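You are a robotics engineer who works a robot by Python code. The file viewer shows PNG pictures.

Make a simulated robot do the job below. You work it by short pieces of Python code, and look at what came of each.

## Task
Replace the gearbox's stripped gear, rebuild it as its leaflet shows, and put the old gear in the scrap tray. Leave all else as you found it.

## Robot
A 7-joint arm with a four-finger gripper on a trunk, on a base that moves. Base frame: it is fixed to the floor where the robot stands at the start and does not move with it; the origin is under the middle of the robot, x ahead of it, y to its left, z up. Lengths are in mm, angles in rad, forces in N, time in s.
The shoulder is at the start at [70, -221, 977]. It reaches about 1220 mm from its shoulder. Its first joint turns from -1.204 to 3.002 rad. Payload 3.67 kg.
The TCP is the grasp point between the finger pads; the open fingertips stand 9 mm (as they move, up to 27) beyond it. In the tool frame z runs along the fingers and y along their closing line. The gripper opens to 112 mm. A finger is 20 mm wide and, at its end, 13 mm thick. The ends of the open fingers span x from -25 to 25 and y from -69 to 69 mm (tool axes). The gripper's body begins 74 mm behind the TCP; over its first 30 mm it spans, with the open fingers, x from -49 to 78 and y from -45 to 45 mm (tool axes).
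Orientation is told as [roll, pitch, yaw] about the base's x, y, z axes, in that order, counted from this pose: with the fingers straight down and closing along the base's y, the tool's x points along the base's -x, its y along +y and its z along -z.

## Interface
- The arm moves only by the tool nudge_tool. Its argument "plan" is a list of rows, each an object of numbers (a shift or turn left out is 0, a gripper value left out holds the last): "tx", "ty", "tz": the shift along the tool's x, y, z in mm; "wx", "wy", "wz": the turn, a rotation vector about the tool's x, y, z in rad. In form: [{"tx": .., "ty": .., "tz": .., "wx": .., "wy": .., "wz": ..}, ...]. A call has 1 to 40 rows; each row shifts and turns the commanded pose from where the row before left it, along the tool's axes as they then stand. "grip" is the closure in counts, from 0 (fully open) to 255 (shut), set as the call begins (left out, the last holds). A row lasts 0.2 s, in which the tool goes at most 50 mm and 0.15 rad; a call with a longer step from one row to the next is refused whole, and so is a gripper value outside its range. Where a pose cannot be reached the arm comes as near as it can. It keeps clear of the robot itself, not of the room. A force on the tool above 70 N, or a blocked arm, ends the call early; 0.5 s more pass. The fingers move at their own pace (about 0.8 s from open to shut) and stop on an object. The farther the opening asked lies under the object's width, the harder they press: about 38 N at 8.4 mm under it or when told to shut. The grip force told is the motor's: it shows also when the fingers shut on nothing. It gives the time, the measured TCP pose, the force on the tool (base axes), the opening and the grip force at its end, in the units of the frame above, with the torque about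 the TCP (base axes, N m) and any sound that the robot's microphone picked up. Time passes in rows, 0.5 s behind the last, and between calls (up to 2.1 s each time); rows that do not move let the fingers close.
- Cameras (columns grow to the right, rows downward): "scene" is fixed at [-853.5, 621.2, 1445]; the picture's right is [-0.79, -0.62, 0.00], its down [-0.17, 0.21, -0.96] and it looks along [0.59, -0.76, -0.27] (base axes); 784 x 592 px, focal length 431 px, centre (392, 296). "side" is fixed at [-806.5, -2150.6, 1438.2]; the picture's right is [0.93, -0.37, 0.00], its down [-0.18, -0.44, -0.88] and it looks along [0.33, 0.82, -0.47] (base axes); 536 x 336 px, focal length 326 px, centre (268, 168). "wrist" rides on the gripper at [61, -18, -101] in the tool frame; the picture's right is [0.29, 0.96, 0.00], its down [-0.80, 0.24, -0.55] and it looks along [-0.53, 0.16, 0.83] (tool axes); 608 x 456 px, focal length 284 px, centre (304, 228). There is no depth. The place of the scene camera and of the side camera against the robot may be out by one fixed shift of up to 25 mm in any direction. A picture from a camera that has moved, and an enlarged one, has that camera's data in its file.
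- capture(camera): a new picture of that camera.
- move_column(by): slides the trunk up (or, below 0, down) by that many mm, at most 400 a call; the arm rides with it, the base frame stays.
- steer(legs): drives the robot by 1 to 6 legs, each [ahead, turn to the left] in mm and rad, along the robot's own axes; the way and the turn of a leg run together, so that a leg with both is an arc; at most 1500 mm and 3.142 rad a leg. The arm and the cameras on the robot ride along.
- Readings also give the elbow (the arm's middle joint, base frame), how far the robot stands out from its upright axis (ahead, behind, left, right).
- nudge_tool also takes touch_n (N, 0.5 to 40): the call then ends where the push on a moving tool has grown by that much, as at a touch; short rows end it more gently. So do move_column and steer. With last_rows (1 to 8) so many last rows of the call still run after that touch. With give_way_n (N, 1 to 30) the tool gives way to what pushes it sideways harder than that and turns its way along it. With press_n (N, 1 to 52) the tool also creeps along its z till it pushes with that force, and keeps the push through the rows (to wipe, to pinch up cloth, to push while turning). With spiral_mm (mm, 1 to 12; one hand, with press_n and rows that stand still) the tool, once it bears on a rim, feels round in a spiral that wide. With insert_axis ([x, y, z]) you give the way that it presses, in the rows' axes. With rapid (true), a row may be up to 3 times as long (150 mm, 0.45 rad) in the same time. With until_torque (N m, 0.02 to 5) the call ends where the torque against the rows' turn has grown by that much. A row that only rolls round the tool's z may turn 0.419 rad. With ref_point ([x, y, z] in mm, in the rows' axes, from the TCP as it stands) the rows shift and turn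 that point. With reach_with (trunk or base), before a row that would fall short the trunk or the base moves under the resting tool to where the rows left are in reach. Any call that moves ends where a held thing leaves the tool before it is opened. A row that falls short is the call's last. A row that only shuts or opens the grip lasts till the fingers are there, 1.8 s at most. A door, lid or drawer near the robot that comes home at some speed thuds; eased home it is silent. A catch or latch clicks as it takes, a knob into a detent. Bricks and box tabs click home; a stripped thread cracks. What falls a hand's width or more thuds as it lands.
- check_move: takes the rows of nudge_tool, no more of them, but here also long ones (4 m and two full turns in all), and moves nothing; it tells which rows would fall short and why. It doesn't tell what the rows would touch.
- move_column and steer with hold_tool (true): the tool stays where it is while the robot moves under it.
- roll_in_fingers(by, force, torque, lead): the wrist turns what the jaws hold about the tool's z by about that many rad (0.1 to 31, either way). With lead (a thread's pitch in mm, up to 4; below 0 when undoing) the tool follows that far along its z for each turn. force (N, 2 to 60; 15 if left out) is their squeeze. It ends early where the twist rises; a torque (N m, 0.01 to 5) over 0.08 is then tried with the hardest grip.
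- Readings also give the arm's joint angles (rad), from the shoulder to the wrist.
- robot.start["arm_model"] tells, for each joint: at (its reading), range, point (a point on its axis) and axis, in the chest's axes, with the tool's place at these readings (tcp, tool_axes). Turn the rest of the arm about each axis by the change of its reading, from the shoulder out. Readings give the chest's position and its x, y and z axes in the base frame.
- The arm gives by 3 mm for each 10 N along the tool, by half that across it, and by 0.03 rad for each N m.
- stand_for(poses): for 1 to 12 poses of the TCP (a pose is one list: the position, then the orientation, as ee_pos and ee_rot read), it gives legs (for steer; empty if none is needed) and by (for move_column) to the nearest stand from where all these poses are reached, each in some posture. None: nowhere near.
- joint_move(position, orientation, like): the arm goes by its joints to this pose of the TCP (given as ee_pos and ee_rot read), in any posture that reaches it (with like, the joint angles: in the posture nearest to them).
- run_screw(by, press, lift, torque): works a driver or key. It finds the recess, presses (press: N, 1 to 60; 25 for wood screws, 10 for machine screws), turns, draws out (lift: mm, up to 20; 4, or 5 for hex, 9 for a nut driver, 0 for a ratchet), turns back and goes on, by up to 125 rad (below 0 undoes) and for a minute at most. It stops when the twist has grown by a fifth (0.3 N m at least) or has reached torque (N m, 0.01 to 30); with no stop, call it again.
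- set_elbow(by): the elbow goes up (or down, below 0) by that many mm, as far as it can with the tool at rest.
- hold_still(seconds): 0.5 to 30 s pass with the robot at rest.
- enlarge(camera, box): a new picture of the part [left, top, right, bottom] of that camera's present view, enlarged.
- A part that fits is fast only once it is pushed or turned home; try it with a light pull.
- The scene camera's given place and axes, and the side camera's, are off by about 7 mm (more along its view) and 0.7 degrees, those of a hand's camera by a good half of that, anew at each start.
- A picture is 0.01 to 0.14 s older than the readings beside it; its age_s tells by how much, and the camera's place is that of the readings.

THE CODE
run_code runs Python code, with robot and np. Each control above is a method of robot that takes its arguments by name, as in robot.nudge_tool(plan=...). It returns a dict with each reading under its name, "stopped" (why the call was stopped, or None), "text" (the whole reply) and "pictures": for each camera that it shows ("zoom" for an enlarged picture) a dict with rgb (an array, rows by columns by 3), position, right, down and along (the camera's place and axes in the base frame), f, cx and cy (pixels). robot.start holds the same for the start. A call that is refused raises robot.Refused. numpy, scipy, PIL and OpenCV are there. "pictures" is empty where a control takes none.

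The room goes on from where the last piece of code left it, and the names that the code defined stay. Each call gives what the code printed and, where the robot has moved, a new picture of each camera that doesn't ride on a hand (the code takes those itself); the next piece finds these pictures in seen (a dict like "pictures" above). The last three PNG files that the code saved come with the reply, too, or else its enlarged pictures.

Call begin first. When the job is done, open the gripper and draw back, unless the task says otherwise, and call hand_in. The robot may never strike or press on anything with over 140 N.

Request:
begin()

```text
The code runs in /workdir/runs/start0.
time_s: 0.0
ee_pos: [549.0, -486.5, 1079.4]
ee_rot: [0.0, -0.002, 0.001]
force: [0.2, 0.1, 0.3]
moment: [-0.01, 0.04, 0.04]
opening: 112.0
finger_force: 0.0
joint angles: [2.96, -0.045, -0.602, 1.915, 0.157, -1.107, -0.66]
elbow: [193.4, -219.1, 1485.8]
trunk travel left (down, up): [-425.0, 415.0]
robot x, y, heading: [0.4, -0.1, -0.004]
stands out: [616.0, 280.0, 300.0, 565.0]
chest position: [0.7, 0.0, 977.3]
chest axes: [[1.0, 0.0, -0.0001], [0.0, 1.0, 0.0004], [0.0001, -0.0004, 1.0]]
at 0 s; pictures: scene, side
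```

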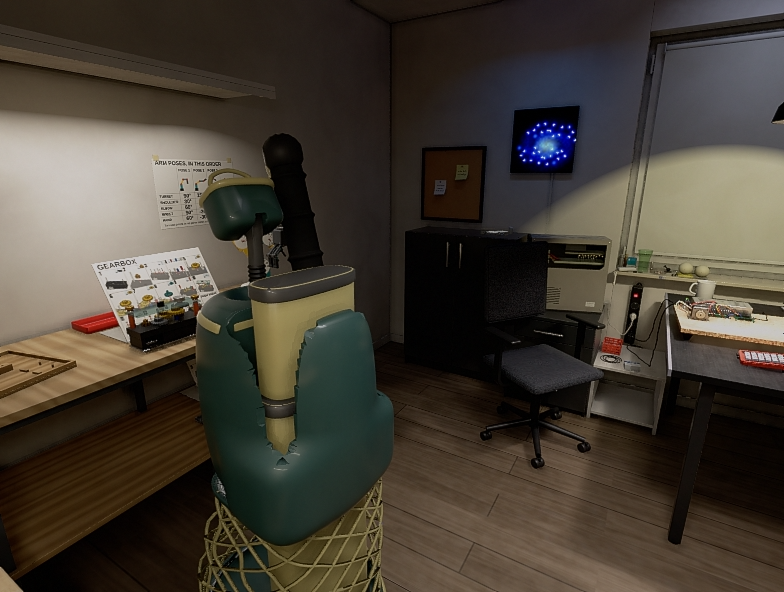

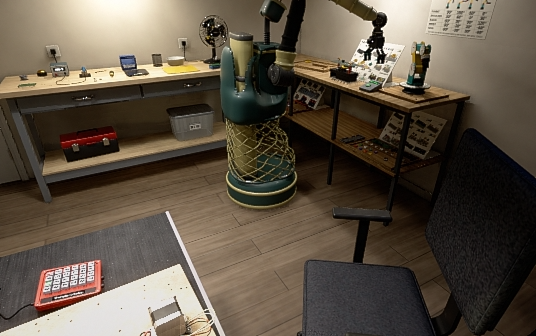

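```python
from PIL import Image
import numpy as np
print(robot.start.keys())
print(robot.start["arm_model"])
def save(p,name,scale=1):
    im=Image.fromarray(np.asarray(p['rgb']).astype(np.uint8))
    if scale!=1: im=im.resize((int(im.width*scale),int(im.height*scale)),Image.LANCZOS)
    im.save(name)
r=robot.enlarge(camera='scene',box=[60,230,240,370]); save(r['pictures']['zoom'],'a.png')
r=robot.enlarge(camera='side',box=[290,20,470,130]); save(r['pictures']['zoom'],'b.png')
r=robot.capture(camera='wrist'); save(r['pictures']['wrist'],'c.png',1.5)
print(r['text'])
print({k:v for k,v in r['pictures']['wrist'].items() if k!='rgb'})
```

```text
dict_keys(['stopped', 'text', 'time_s', 'ee_pos', 'ee_rot', 'force', 'moment', 'opening', 'finger_force', 'joint angles', 'elbow', 'trunk travel left (down, up)', 'robot x, y, heading', 'stands out', 'chest position', 'chest axes', 'pictures', 'arm_model'])
{'at': [2.96008, -0.0459, -0.60179, 1.9155, 0.15691, -1.10602, -0.65939], 'range': [[-1.15192, 2.96706], [-0.40143, 2.56563], [-2.56563, 2.56563], [0.03491, 2.51327], [-2.86234, 2.86234], [-2.00713, 2.00713], [-3.00197, 3.00197]], 'point': [[69.9, -135.8, 0.1], [69.9, -221.1, 0.2], [98.0, -213.9, 153.4], [193.4, -217.7, 506.6], [318.3, -307.3, 470.1], [548.9, -486.2, 323.9], [548.9, -486.2, 268.9]], 'axis': [[0.0, -1.0, 0.0004], [0.9836, -0.0001, -0.1805], [0.1803, 0.0462, 0.9825], [0.55, 0.8234, -0.1397], [0.7066, -0.5479, -0.4478], [-0.6128, -0.7902, 0.0], [0.0004, -0.0003, -1.0]], 'slides': [False, False, False, False, False, False, False], 'tcp': [549.0, -486.2, 102.4], 'tool_axes': [[-1.0, 0.0002, -0.0004], [0.0002, 1.0, -0.0003], [0.0004, -0.0003, -1.0]]}
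taken
{'position': array([ 488. , -506.1, 1180.2]), 'right': array([-2.868e-01,  9.580e-01, -4.000e-04]), 'down': array([0.7963, 0.2386, 0.5559]), 'along': array([ 0.5327,  0.1592, -0.8313]), 'f': 283.9, 'cx': 304.0, 'cy': 228.0, 'age_s': 0.025}
at 0 s; pictures: a.png, b.png, c.png
```

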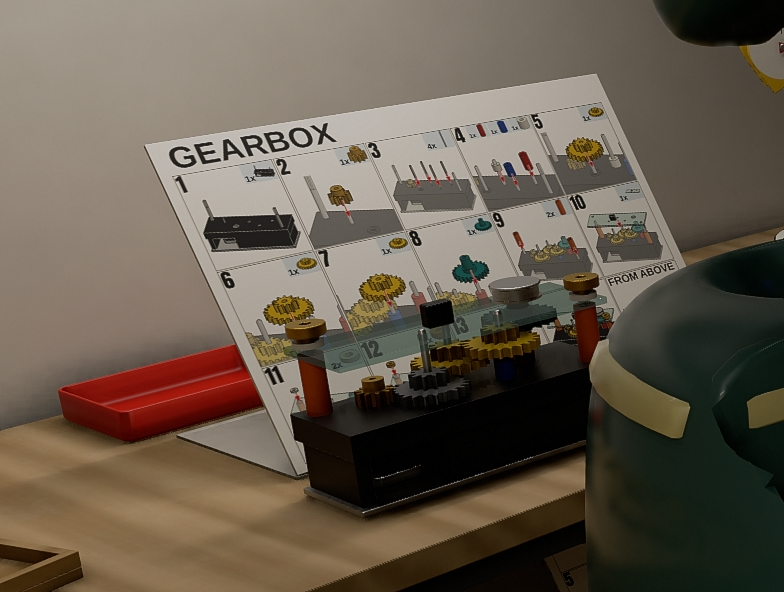

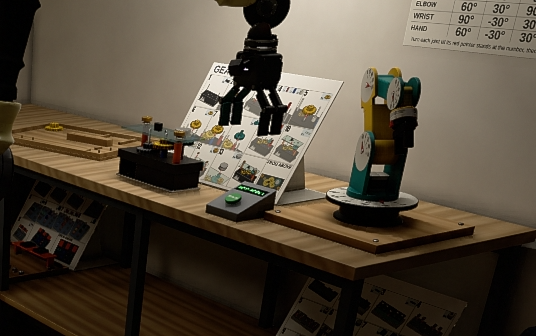

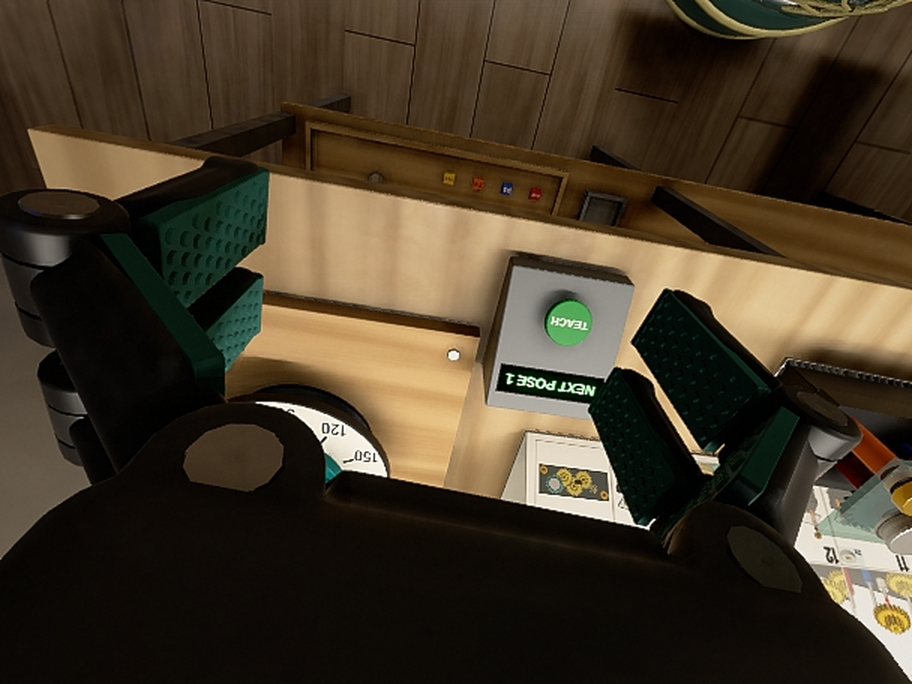

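```python
from scipy.spatial.transform import Rotation as Rot
import cv2, time
R0=np.array([[-1,0,0],[0,1,0],[0,0,-1.]])
def R_of(rpy): return Rot.from_euler('xyz',rpy).as_matrix()@R0
def rpy_of(R): return Rot.from_matrix(R@R0.T).as_euler('xyz')
def ray(p,u,v):
    d=np.array(p['along'])+np.array(p['right'])*(u-p['cx'])/p['f']+np.array(p['down'])*(v-p['cy'])/p['f']
    return np.array(p['position'],float),d/np.linalg.norm(d)
def tri(obs):
    A=np.zeros((3,3));b=np.zeros(3)
    rs=[ray(*o) for o in obs]
    for o,d in rs:
        M=np.eye(3)-np.outer(d,d);A+=M;b+=M@o
    X=np.linalg.solve(A,b)
    return X,[round(float(np.linalg.norm(np.cross(X-o,d))),2) for o,d in rs]
def onz(p,u,v,z):
    o,d=ray(p,u,v); return o+d*(z-o[2])/d[2]
def proj(p,X):
    d=np.array(X,float)-np.array(p['position']); z=d@np.array(p['along'])
    return np.array([p['cx']+p['f']*(d@np.array(p['right']))/z,p['cy']+p['f']*(d@np.array(p['down']))/z])
np.set_printoptions(precision=2,suppress=True)
zs=robot.enlarge(camera='scene',box=[60,230,240,370])['pictures']['zoom']
zd=robot.enlarge(camera='side',box=[290,20,470,130])['pictures']['zoom']
print(zs['rgb'].shape,zd['rgb'].shape)
print('knob',tri([(zs,437,313),(zd,159,126)]))
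print('nut1',tri([(zs,305,328),(zd,146,119)]))
print('nut2',tri([(zs,581,280),(zd,179,133)]))
print('leaflet TR',tri([(zs,597,74),(zd,344,81)]))
print('leaflet TL',tri([(zs,145,144),(zd,213,62)]))
r=robot.enlarge(camera='scene',box=[85,240,225,345]); save(r['pictures']['zoom'],'a.png',1.5)
r=robot.enlarge(camera='scene',box=[0,290,160,410]); save(r['pictures']['zoom'],'b.png')
r=robot.enlarge(camera='side',box=[280,40,370,100]); save(r['pictures']['zoom'],'c.png',1.5)
```

```text
(592, 784, 3) (336, 536, 3)
knob (array([669.85, -15.12, 999.33]), [13.74, 13.74])
nut1 (array([ 691.19,   76.6 , 1002.41]), [15.87, 15.87])
nut2 (array([ 650.71, -129.4 , 1004.5 ]), [15.03, 15.03])
leaflet TR (array([ 947.79, -320.03, 1131.21]), [13.98, 13.98])
leaflet TL (array([ 895.86,  100.78, 1129.61]), [15.7, 15.7])
at 0 s; pictures: a.png, b.png, c.png
```

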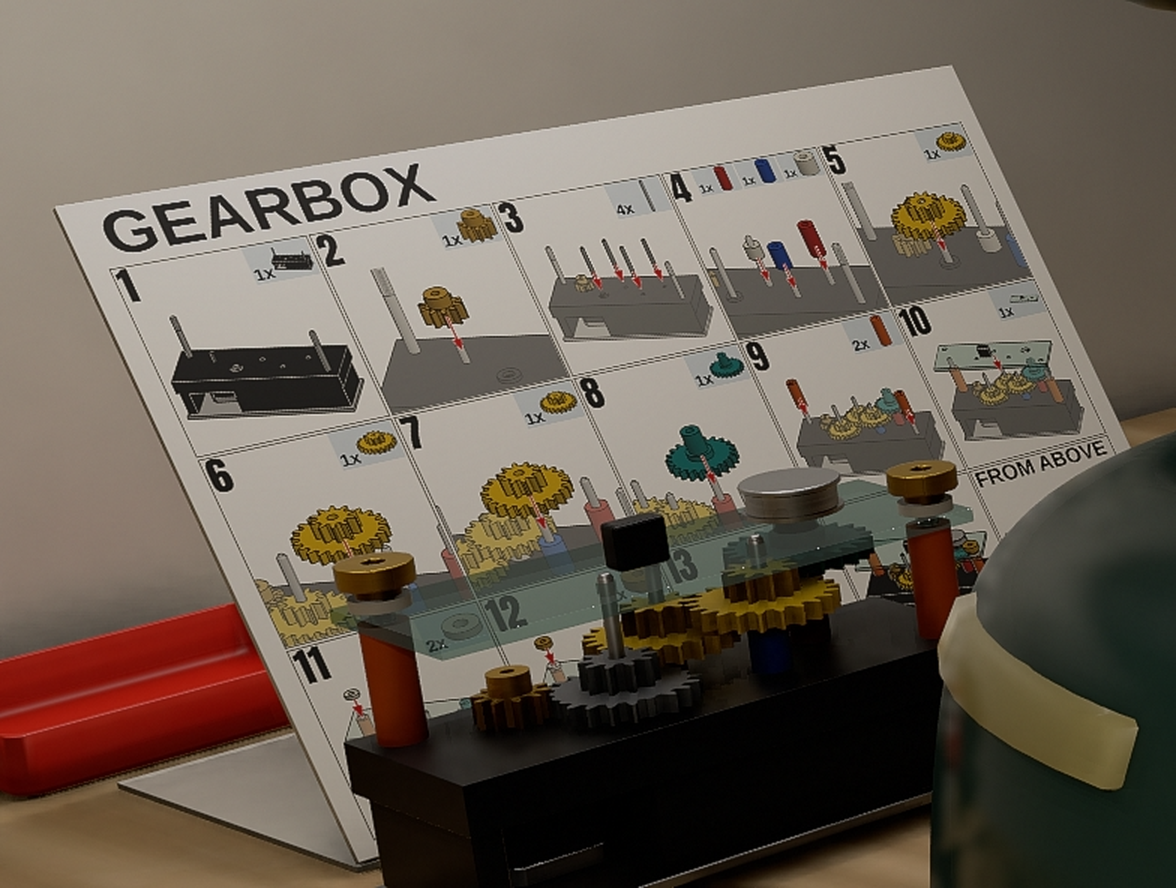

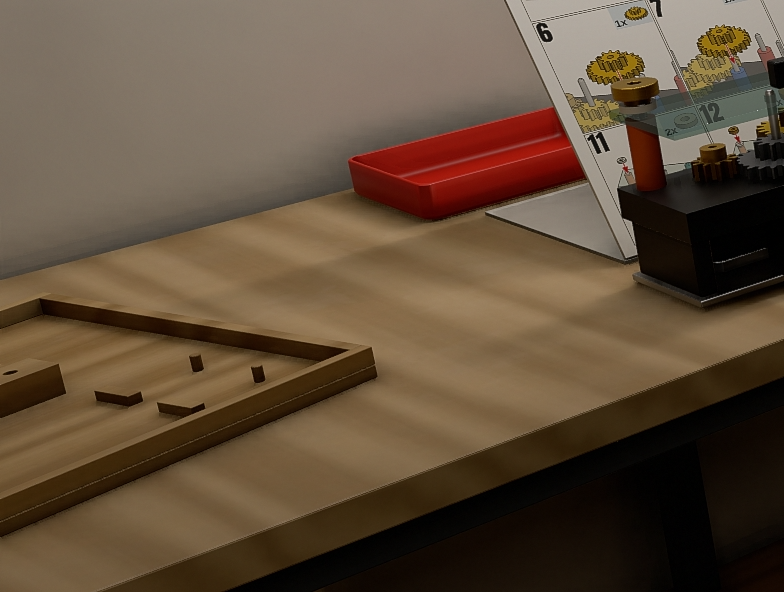

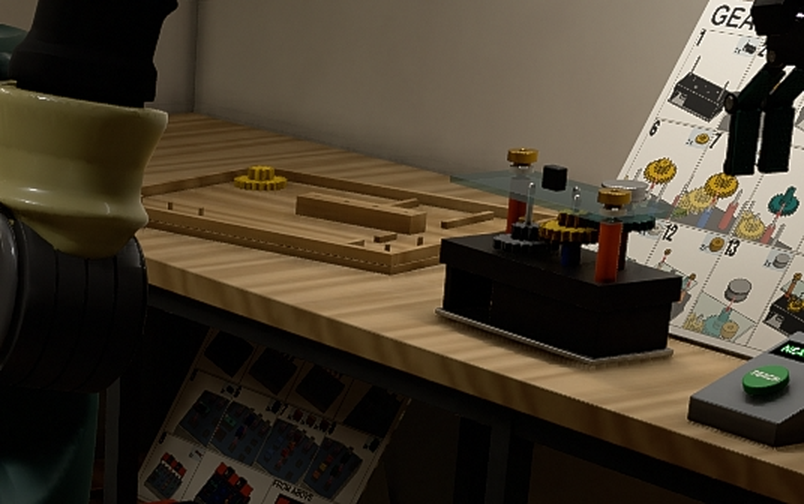

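```python
S={'r':robot.start}
def upd(r):
    if 'ee_pos' in r: S['r']=r
    return r
def pose():
    r=S['r']; return np.array(r['ee_pos'],float),R_of(r['ee_rot'])
def brief(r):
    print('t=%.1f'%r['time_s'],'pos',np.array(r['ee_pos']),'rot',np.round(r['ee_rot'],3).tolist(),'F',r['force'],'M',r['moment'],'open',r['opening'],'ff',r['finger_force'],'stop:',r['stopped'])
    for l in r['text'].split('\n'):
        if any(w in l.lower() for w in ['sound','click','thud','short','heard']): print('   >>',l)
def rows_to(p0,Ra,p1,Rb,step=30,rstep=0.12,minrows=1):
    dv=Rot.from_matrix(Ra.T@Rb).as_rotvec()
    n=max(minrows,int(np.ceil(np.linalg.norm(p1-p0)/step)),int(np.ceil(np.linalg.norm(dv)/rstep)))
    rows=[];R=Ra.copy()
    for i in range(n):
        t=R.T@((p1-p0)/n); w=dv/n
        rows.append(dict(tx=float(t[0]),ty=float(t[1]),tz=float(t[2]),wx=float(w[0]),wy=float(w[1]),wz=float(w[2])))
        R=R@Rot.from_rotvec(w).as_matrix()
    return rows
def goto(p=None,R=None,step=30,rstep=0.12,quiet=False,tail=0,**kw):
    p0,Ra=pose()
    p=p0 if p is None else np.array(p,float)
    R=Ra if R is None else (R_of(R) if np.shape(R)==(3,) else R)
    rows=rows_to(p0,Ra,p,R,step,rstep)+[dict(tx=0.)]*tail
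    while rows:
        r=upd(robot.nudge_tool(plan=rows[:40],**kw)); rows=rows[40:]
        if r['stopped']: break
    if not quiet or r['stopped']: brief(r)
    return r
def chk(p,R):
    p0,Ra=pose(); R=R_of(R) if np.shape(R)==(3,) else R
    r=robot.check_move(plan=rows_to(p0,Ra,np.array(p,float),R,100,0.3)); print(r['text']); return r
def cap(name=None,scale=1.5,rot=True):
    p=robot.capture(camera='wrist')['pictures']['wrist']
    if name: save(p,name,scale)
    return p
def zoom(box,name=None,scale=1.5,camera='wrist'):
    p=robot.enlarge(camera=camera,box=[int(round(b)) for b in box])['pictures']['zoom']
    if name: save(p,name,scale)
    return p
chk([560,-486,1220],[0,0,0])
r=goto([560,-486,1220],[0,0,0]); print(r['text'])
chk([600,-100,1220],[0,0,0])
```

```text
every row is in reach
t=1.6 pos [ 559.9 -486.1 1218.8] rot [0.002, -0.002, 0.001] F [0.4, 0.1, 0.5] M [-0.02, -0.02, -0.02] open 112.0 ff 0.1 stop: None
time_s: 1.6
ee_pos: [559.9, -486.1, 1218.8]
ee_rot: [0.002, -0.002, 0.001]
force: [0.4, 0.1, 0.5]
moment: [-0.02, -0.02, -0.02]
opening: 112.0
finger_force: 0.1
joint angles: [2.936, -0.152, -0.731, 1.672, 0.253, -1.421, -0.747]
elbow: [203.0, -165.1, 1478.3]
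joints allow a turn about the tool's z of: [0.698, -2.269]
trunk travel left (down, up): [-425.0, 415.0]
robot x, y, heading: [0.4, -0.1, -0.004]
stands out: [620.0, 280.0, 300.0, 565.0]
chest position: [1.0, 0.2, 977.6]
chest axes: [[1.0, 0.0, -0.0005], [0.0, 1.0, 0.0002], [0.0005, -0.0002, 1.0]]
would fall short: row 1, 2, 3, 4 (row 1: the arm would meet the robot's body; short by 21.0 mm and 0.0 rad; another posture of the arm reaches the last pose; with reach_with the robot looks for a place from which the rows are in reach)
at 2 s; pictures: scene, side
```

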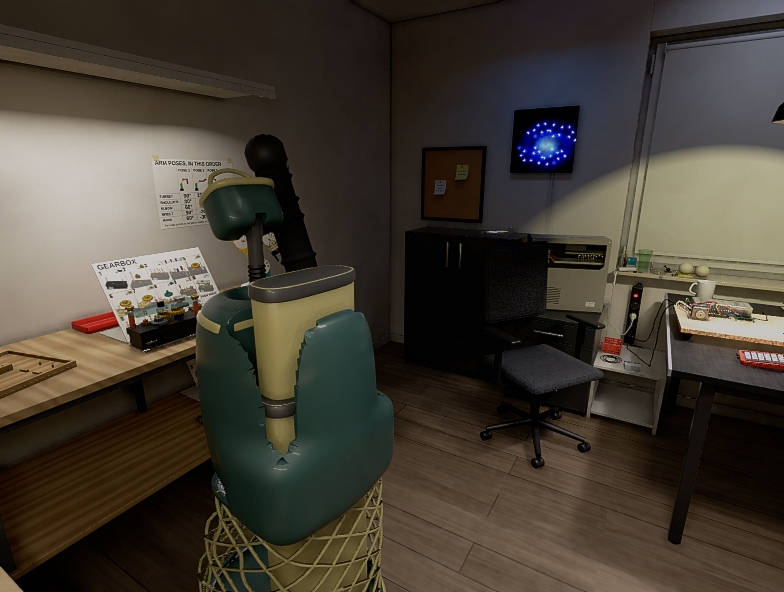

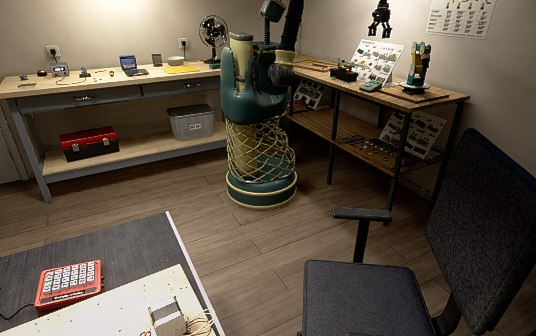

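```python
AM=robot.start['arm_model']
at=np.array(AM['at']);rng=np.array(AM['range']);PT=np.array(AM['point']);AX=np.array(AM['axis']);AX=AX/np.linalg.norm(AX,axis=1)[:,None]
TCP0=np.array(AM['tcp']);TA=np.array(AM['tool_axes']).T
def fk(q,allp=False):
    R=np.eye(3);t=np.zeros(3);pts=[]
    for i in range(7):
        pts.append(R@PT[i]+t)
        Ri=Rot.from_rotvec(AX[i]*(q[i]-at[i])).as_matrix()
        t=t+R@(PT[i]-Ri@PT[i]);R=R@Ri
    if allp: return R@TCP0+t,R@TA,np.array(pts)
    return R@TCP0+t,R@TA
from scipy.optimize import least_squares
def ik(p,R,q0,w=0.5):
    def f(q):
        a,B=fk(q)
        return np.r_[a-p,300*Rot.from_matrix(B.T@R).as_rotvec(),w*(q-q0)]
    s=least_squares(f,np.clip(q0,rng[:,0]+0.03,rng[:,1]-0.03),bounds=(rng[:,0]+0.02,rng[:,1]-0.02))
    return s.x,np.linalg.norm(s.fun[:6])
q=np.array(S['r']['joint angles']);print(fk(q)[0]+S['r']['chest position'])
rs=np.random.RandomState(0)
for chz in [977,1200,1380]:
  for P in [(670,-25,1000),(700,450,900)]:
    print('chest',chz,P)
    out=[]
    for k in range(25):
        q0=rs.uniform(rng[:,0],rng[:,1])
        q,e=ik(np.array(P)-[0,0,chz],R0,q0)
        if e<1:
            el=fk(q,True)[2][3]+[0,0,chz]; out.append((el[2],q,el))
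    out.sort(key=lambda a:a[0])
    for o in out[::3]: print('  ',o[1],o[2].round())
print(robot.stand_for(poses=[[670,-25,1000,0,0,0],[670,-130,1100,0,0,0],[700,550,900,0,0,0],[1000,150,950,0,0,0]])['text'])
```

```text
[ 561.38 -485.3  1220.37]
chest 977 (670, -25, 1000)
   [ 1.63  0.5   1.99  1.81 -1.4  -1.99  1.35] [ 539. -443. 1022.]
   [ 1.92  0.56  1.61  1.81  1.92  1.72 -1.86] [ 500. -468. 1138.]
   [ 2.22  0.53  1.24  1.81 -1.03 -1.47  1.16] [ 449. -452. 1250.]
   [ 2.61  0.27  0.69  1.81  2.55  1.13 -2.32] [ 351. -338. 1401.]
   [ 2.87 -0.38  0.07  1.81  0.4  -1.05 -0.03] [ 236.  -25. 1431.]
chest 977 (700, 450, 900)
   [ 1.68 -0.38  1.77  0.9   1.55  1.75 -1.85] [ 536.    6. 1035.]
   [ 1.79 -0.37  1.58  0.9   1.77  1.64 -1.86] [ 530.    1. 1079.]
   [ 1.91 -0.38  1.38  0.9  -1.12 -1.52  1.24] [ 514.    6. 1128.]
chest 1200 (670, -25, 1000)
   [ 1.4   0.57  1.82  1.93 -1.65 -1.77  1.33] [ 521. -474. 1130.]
   [ 1.94  0.54  1.17  1.93 -1.34 -1.28  1.29] [ 508. -459. 1353.]
   [ 2.38  0.19  0.58  1.93 -0.79 -0.77  0.96] [ 449. -299. 1550.]
   [ 2.58 -0.38  0.11  1.93  0.44 -0.64 -0.05] [ 357.  -24. 1588.]
chest 1200 (700, 450, 900)
   [ 1.28 -0.38  1.84  0.95  1.13  1.7  -1.88] [ 522.    5. 1073.]
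   [ 1.37 -0.36  1.69  0.95 -1.83 -1.61  1.29] [ 535.   -2. 1112.]
   [ 1.62 -0.38  1.3   0.95 -1.37 -1.37  1.3 ] [ 539.    5. 1212.]
   [ 1.62 -0.38  1.3   0.95 -1.37 -1.37  1.3 ] [ 539.    5. 1212.]
   [ 1.62 -0.38  1.3   0.95  1.78  1.37 -1.84] [ 539.    5. 1212.]
chest 1380 (670, -25, 1000)
   [ 0.8   0.43  2.22  1.88  0.94  1.96 -2.06] [ 433. -411. 1058.]
   [ 1.73  0.48  1.04  1.88 -1.56 -1.1   1.35] [ 542. -435. 1439.]
   [ 2.26 -0.38  0.09  1.88  0.47 -0.37 -0.08] [ 465.  -24. 1657.]
   [ 2.25 -0.34  0.12  1.88  0.35 -0.35  0.02] [ 471.  -41. 1660.]
chest 1380 (700, 450, 900)
legs: [[0.0, 0.321], [237.2, 0.0], [0.0, -0.321]]
by: 100.0
at 2 s; pictures: scene, side
```

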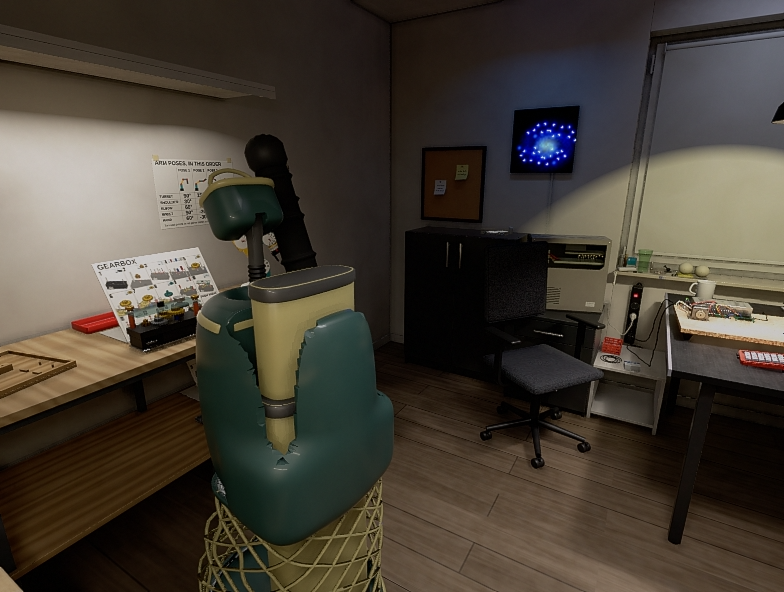

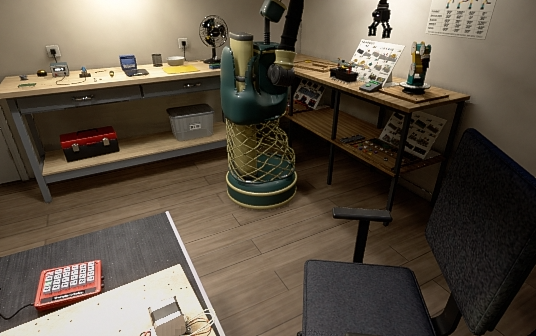

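```python
r=upd(robot.move_column(by=100)); brief(r)
ch=np.array(r['chest position'])
q,e=ik(np.array([560,-150,1300])-ch,R0,np.array([2.2,0.5,1.1,1.9,-1.0,-1.4,1.1])); print(q,e,fk(q,True)[2][3]+ch)
try:
    r=upd(robot.joint_move(position=[560,-150,1300],orientation=[0,0,0],like=q.tolist())); print(r['text'])
except robot.Refused as ex: print(ex)
p=cap('a.png')
```

```text
t=3.4 pos [ 560.4 -487.4 1318.9] rot [0.002, -0.002, 0.001] F [-0.1, -0.6, 0.4] M [-0.02, 0.0, 0.03] open 112.0 ff 0.1 stop: None
[ 2.55  0.73  1.25  1.84 -0.79 -1.75  1.06] 0.0003669023051051954 [ 308.28 -545.22 1410.48]
time_s: 8.4
ee_pos: [559.4, -150.0, 1300.1]
ee_rot: [-0.001, 0.005, -0.003]
force: [0.2, -0.9, 0.5]
moment: [-0.02, -0.02, 0.01]
opening: 112.0
finger_force: 0.1
joint angles: [2.552, 0.735, 1.25, 1.836, -0.792, -1.752, 1.059]
elbow: [306.5, -544.0, 1414.3]
trunk travel left (down, up): [-525.0, 315.0]
robot x, y, heading: [0.4, -0.1, -0.004]
stands out: [619.0, 280.0, 300.0, 635.0]
chest position: [0.7, -1.5, 1076.6]
chest axes: [[1.0, 0.0, -0.0001], [0.0, 1.0, 0.0004], [0.0001, -0.0004, 1.0]]
at 8 s; pictures: scene, side, a.png
```

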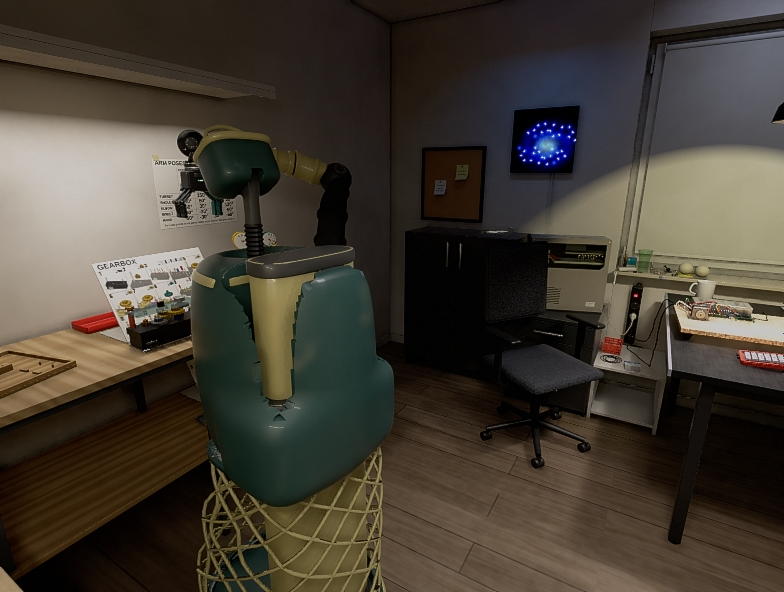

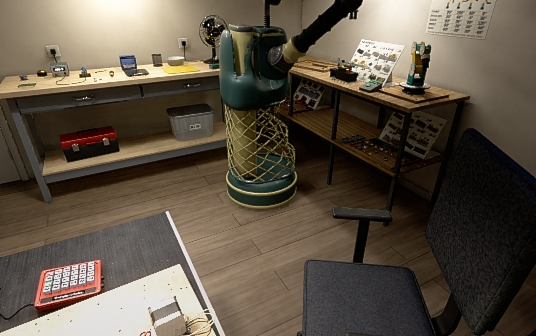

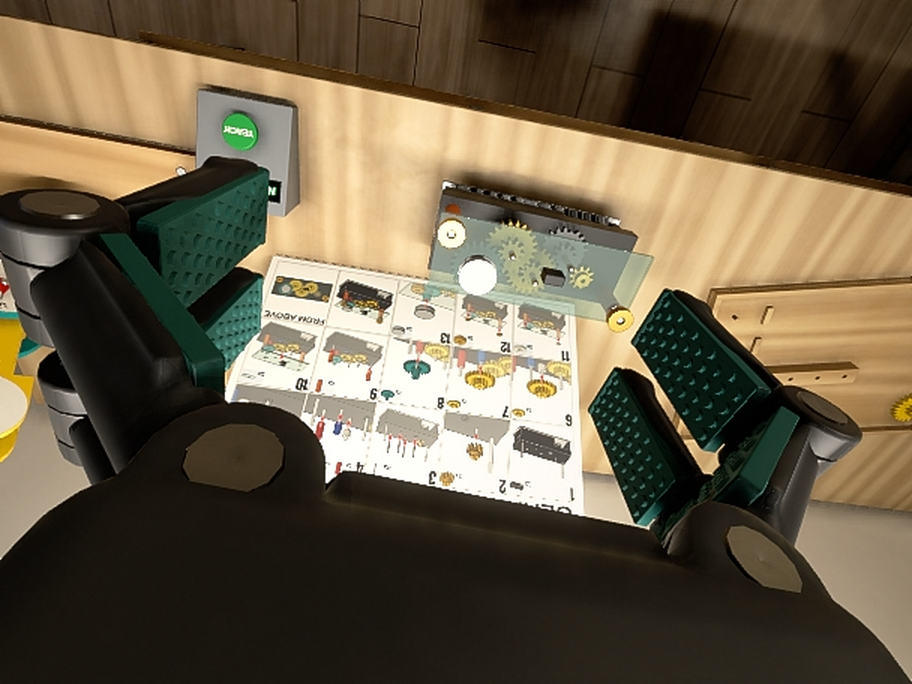

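```python
def saver(p,name,scale=1.5):
    im=Image.fromarray(np.asarray(p['rgb']).astype(np.uint8)).rotate(180)
    im=im.resize((int(im.width*scale),int(im.height*scale)),Image.LANCZOS); im.save(name)
P0=p
z=zoom([150,160,400,347]); saver(z,'a.png',2)
z=zoom([275,110,445,237]); saver(z,'b.png',2); G0=z
z=zoom([160,165,300,270]); saver(z,'c.png',2)
```

```text
at 8 s; pictures: a.png, b.png, c.png
```

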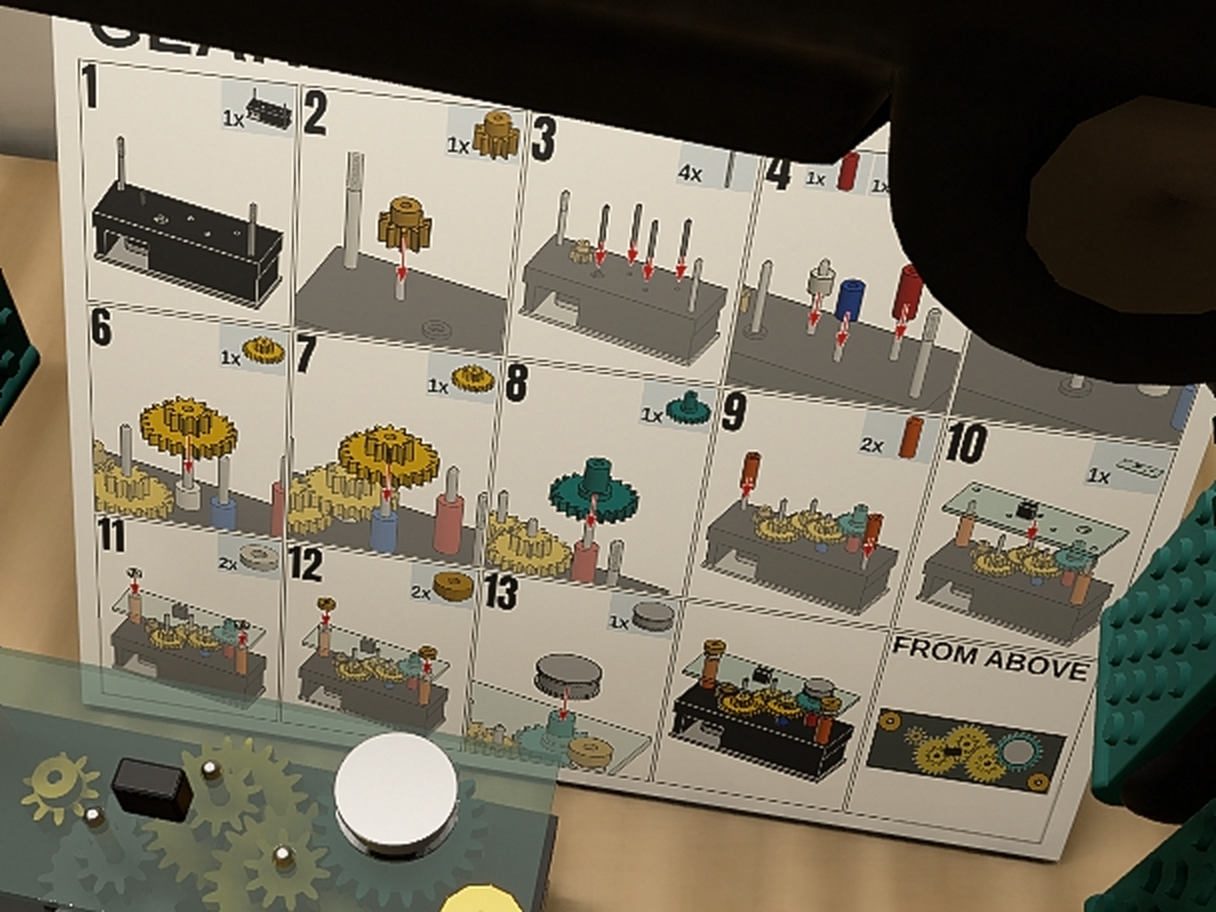

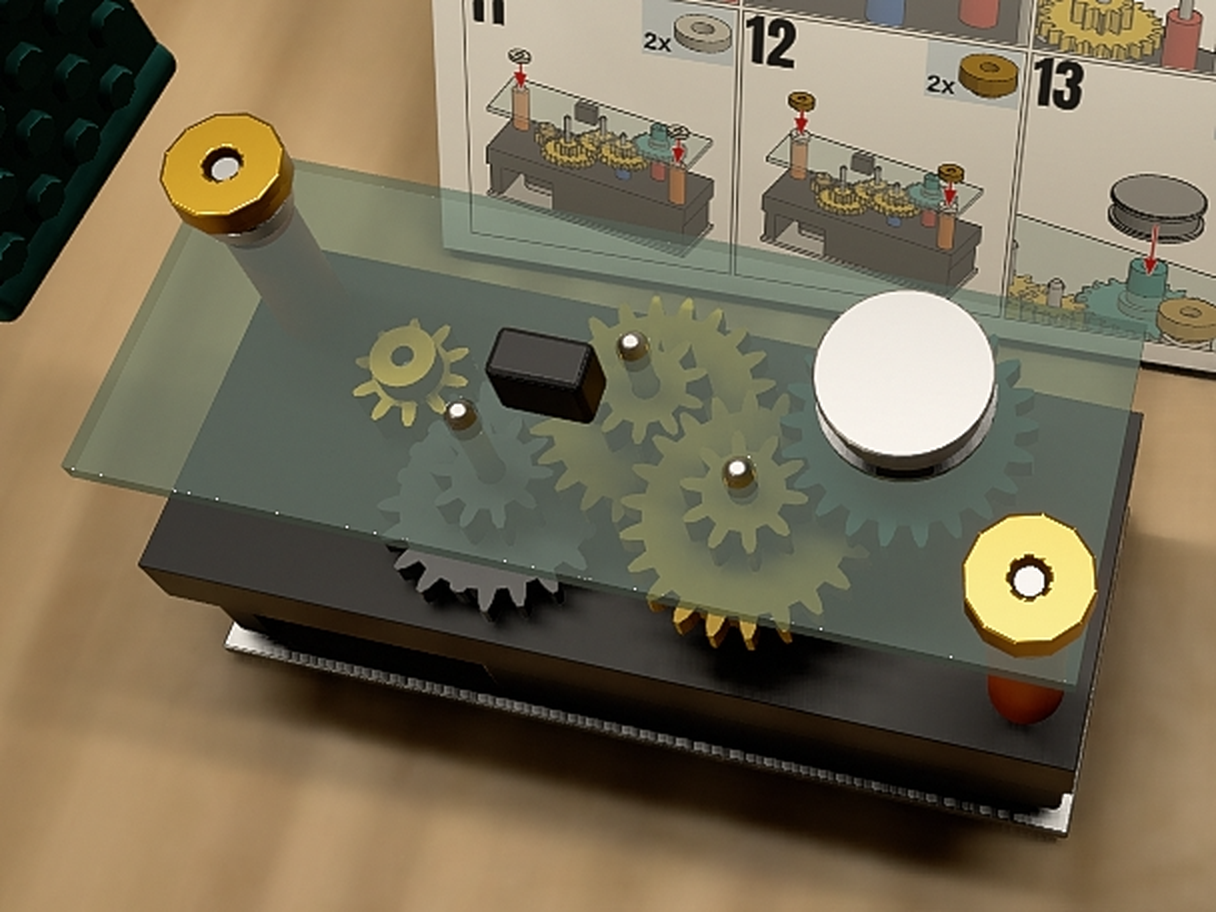

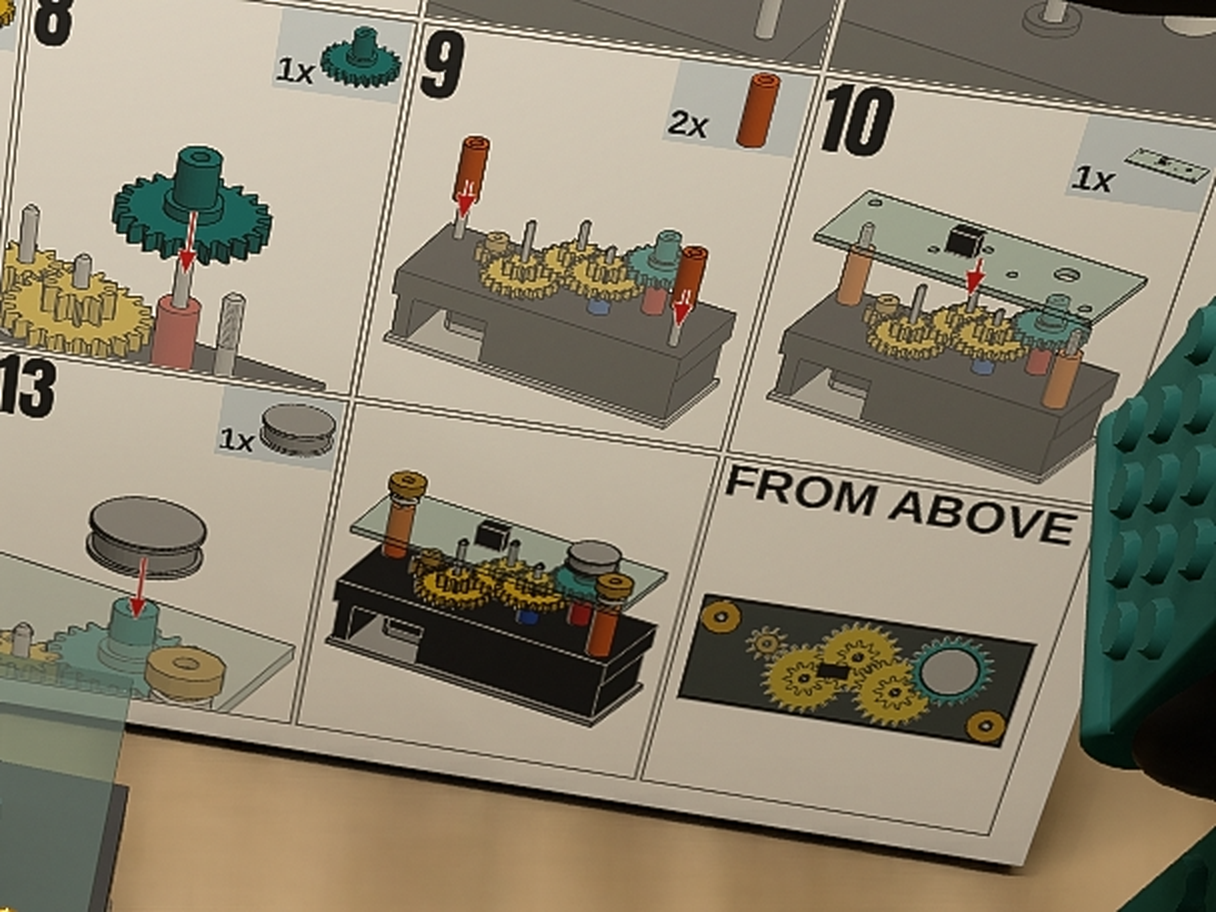

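```python
chk([620,250,1250],[0,0,0])
r=goto([620,250,1250],[0,0,0],step=40); print(r['joint angles'],r['elbow'])
P1=cap(); saver(P1,'a.png',2)
```

```text
every row is in reach
t=11.1 pos [ 617.4  251.4 1249.1] rot [-0.001, 0.001, 0.001] F [0.0, 0.0, 0.6] M [0.03, 0.01, -0.04] open 112.0 ff 0.0 stop: None
[2.382, 0.012, 1.314, 1.361, -0.733, -1.562, 1.232] [435.2, -199.0, 1449.8]
at 11 s; pictures: scene, side, a.png
```

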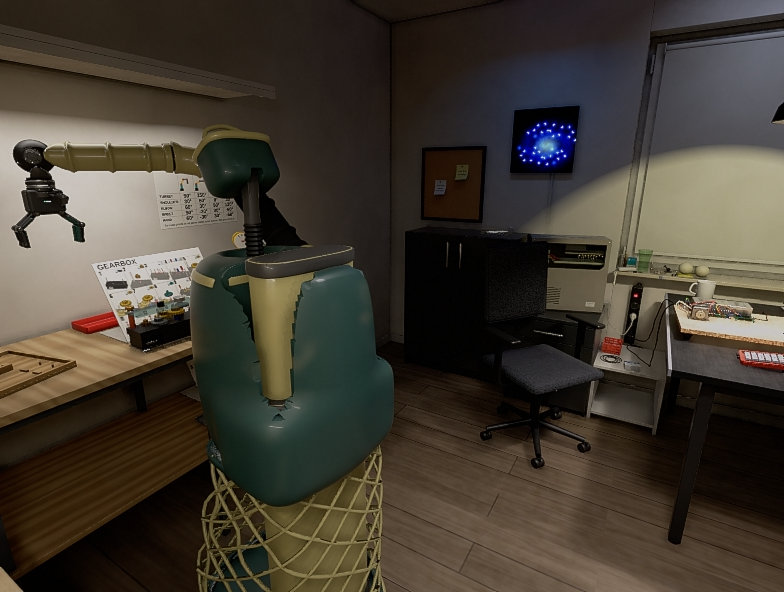

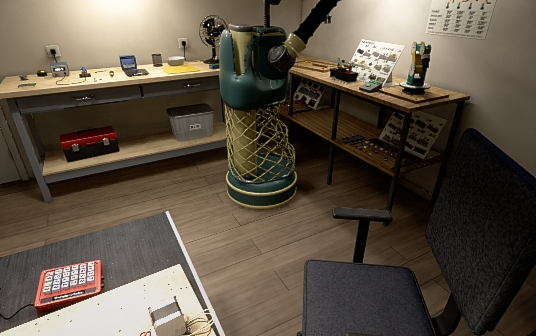

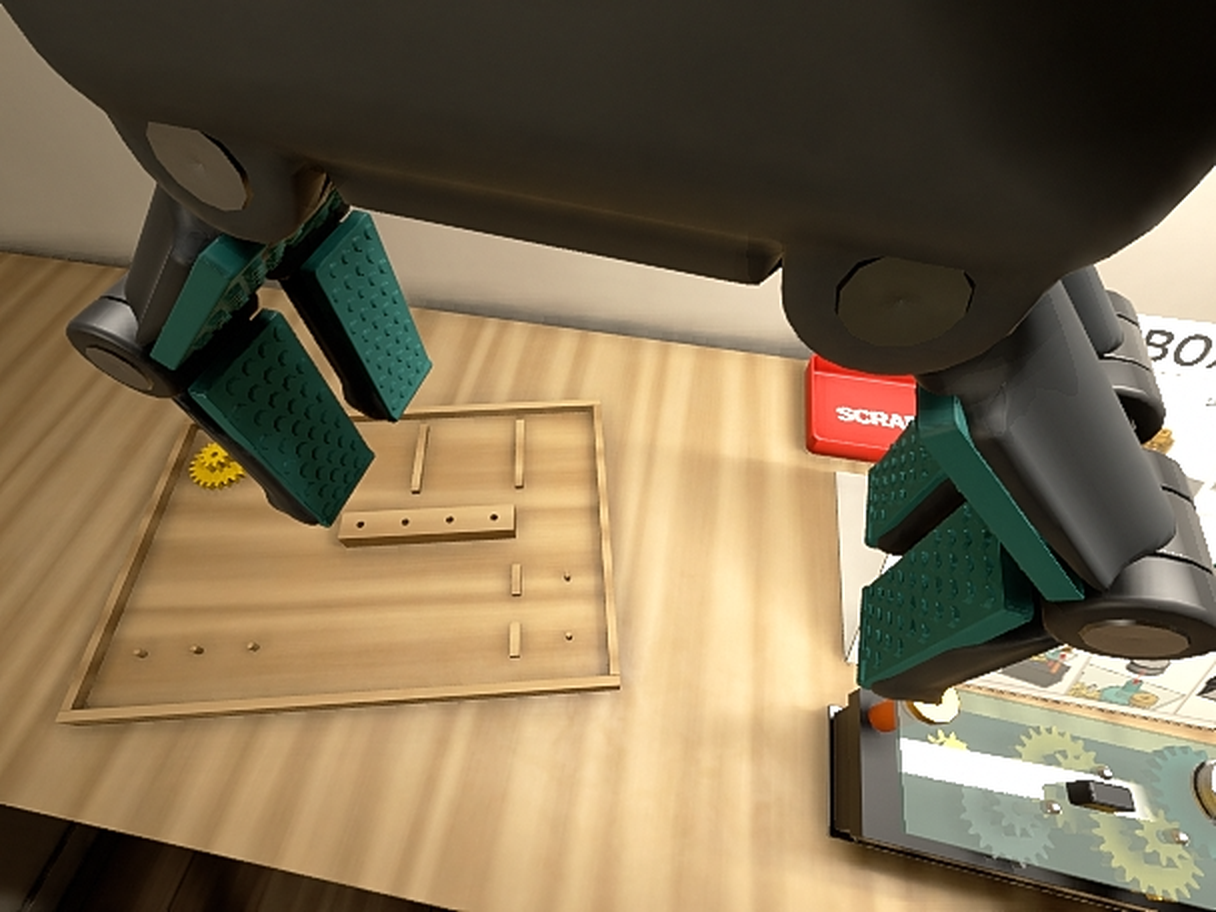

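```python
VIEWS=[]
def snap(boxes=([152,40,456,268],),tag=''):
    r=robot.capture(camera='wrist'); 
    p0,R=pose()
    v={'tag':tag,'p':p0,'R':R,'full':r['pictures']['wrist'],'z':[]}
    for b in boxes: v['z'].append(zoom(b))
    VIEWS.append(v); return v
t0=time.time()
goto([640,-25,1200],[0,0,0],step=40)
v=snap()
print({k:(x if k!='rgb' else x.shape) for k,x in v['z'][0].items()}, {k:x for k,x in v['full'].items() if k!='rgb'})
print(S['r']['ee_pos'],S['r']['ee_rot'])
for (P,rpy) in [([650,-25,1130],[0,0,0]),([660,-50,1130],[0,0,0.8]),([670,-60,1140],[0,0,1.6])]:
    r=goto(P,rpy,step=40,rstep=0.14,tail=2); print(r['joint angles']); snap()
print(time.time()-t0)
for n,v in zip('abc',VIEWS[1:]): saver(v['full'],n+'.png',1.5)
```

```text
t=13.3 pos [ 641.1  -24.4 1203. ] rot [0.002, -0.006, 0.002] F [0.4, 0.5, -0.7] M [-0.04, 0.0, 0.0] open 112.0 ff 0.1 stop: None
{'position': array([ 580.8,  -42.1, 1303.5]), 'right': array([-0.29,  0.96,  0.  ]), 'down': array([0.79, 0.24, 0.56]), 'along': array([ 0.53,  0.16, -0.83]), 'f': 567.7, 'cx': 304.0, 'cy': 376.0, 'age_s': 0.047, 'rgb': (456, 608, 3)} {'position': array([ 580.8,  -42.1, 1303.5]), 'right': array([-0.29,  0.96,  0.  ]), 'down': array([0.79, 0.24, 0.56]), 'along': array([ 0.53,  0.16, -0.83]), 'f': 283.9, 'cx': 304.0, 'cy': 228.0, 'age_s': 0.047}
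[641.1, -24.4, 1203.0] [0.002, -0.006, 0.002]
t=14.6 pos [ 652.2  -26.  1127.4] rot [0.002, -0.001, 0.003] F [-0.2, 0.1, -0.1] M [0.02, -0.01, 0.01] open 112.0 ff 0.0 stop: None
[2.334, 0.508, 1.159, 1.82, -0.934, -1.438, 1.126]
t=16.3 pos [ 661.   -48.8 1130.4] rot [-0.003, -0.002, 0.796] F [-0.4, 0.3, 0.6] M [0.0, 0.02, 0.0] open 112.0 ff 0.2 stop: None
[2.236, 0.574, 1.278, 1.819, -1.021, -1.534, 0.354]
t=17.9 pos [ 668.   -61.4 1139.3] rot [0.008, -0.002, 1.6] F [0.1, 0.5, -0.2] M [0.0, -0.02, 0.01] open 112.0 ff 0.0 stop: None
[2.149, 0.602, 1.396, 1.789, -1.07, -1.63, -0.438]
13.312179803848267
at 18 s; pictures: scene, side, a.png, b.png, c.png
```

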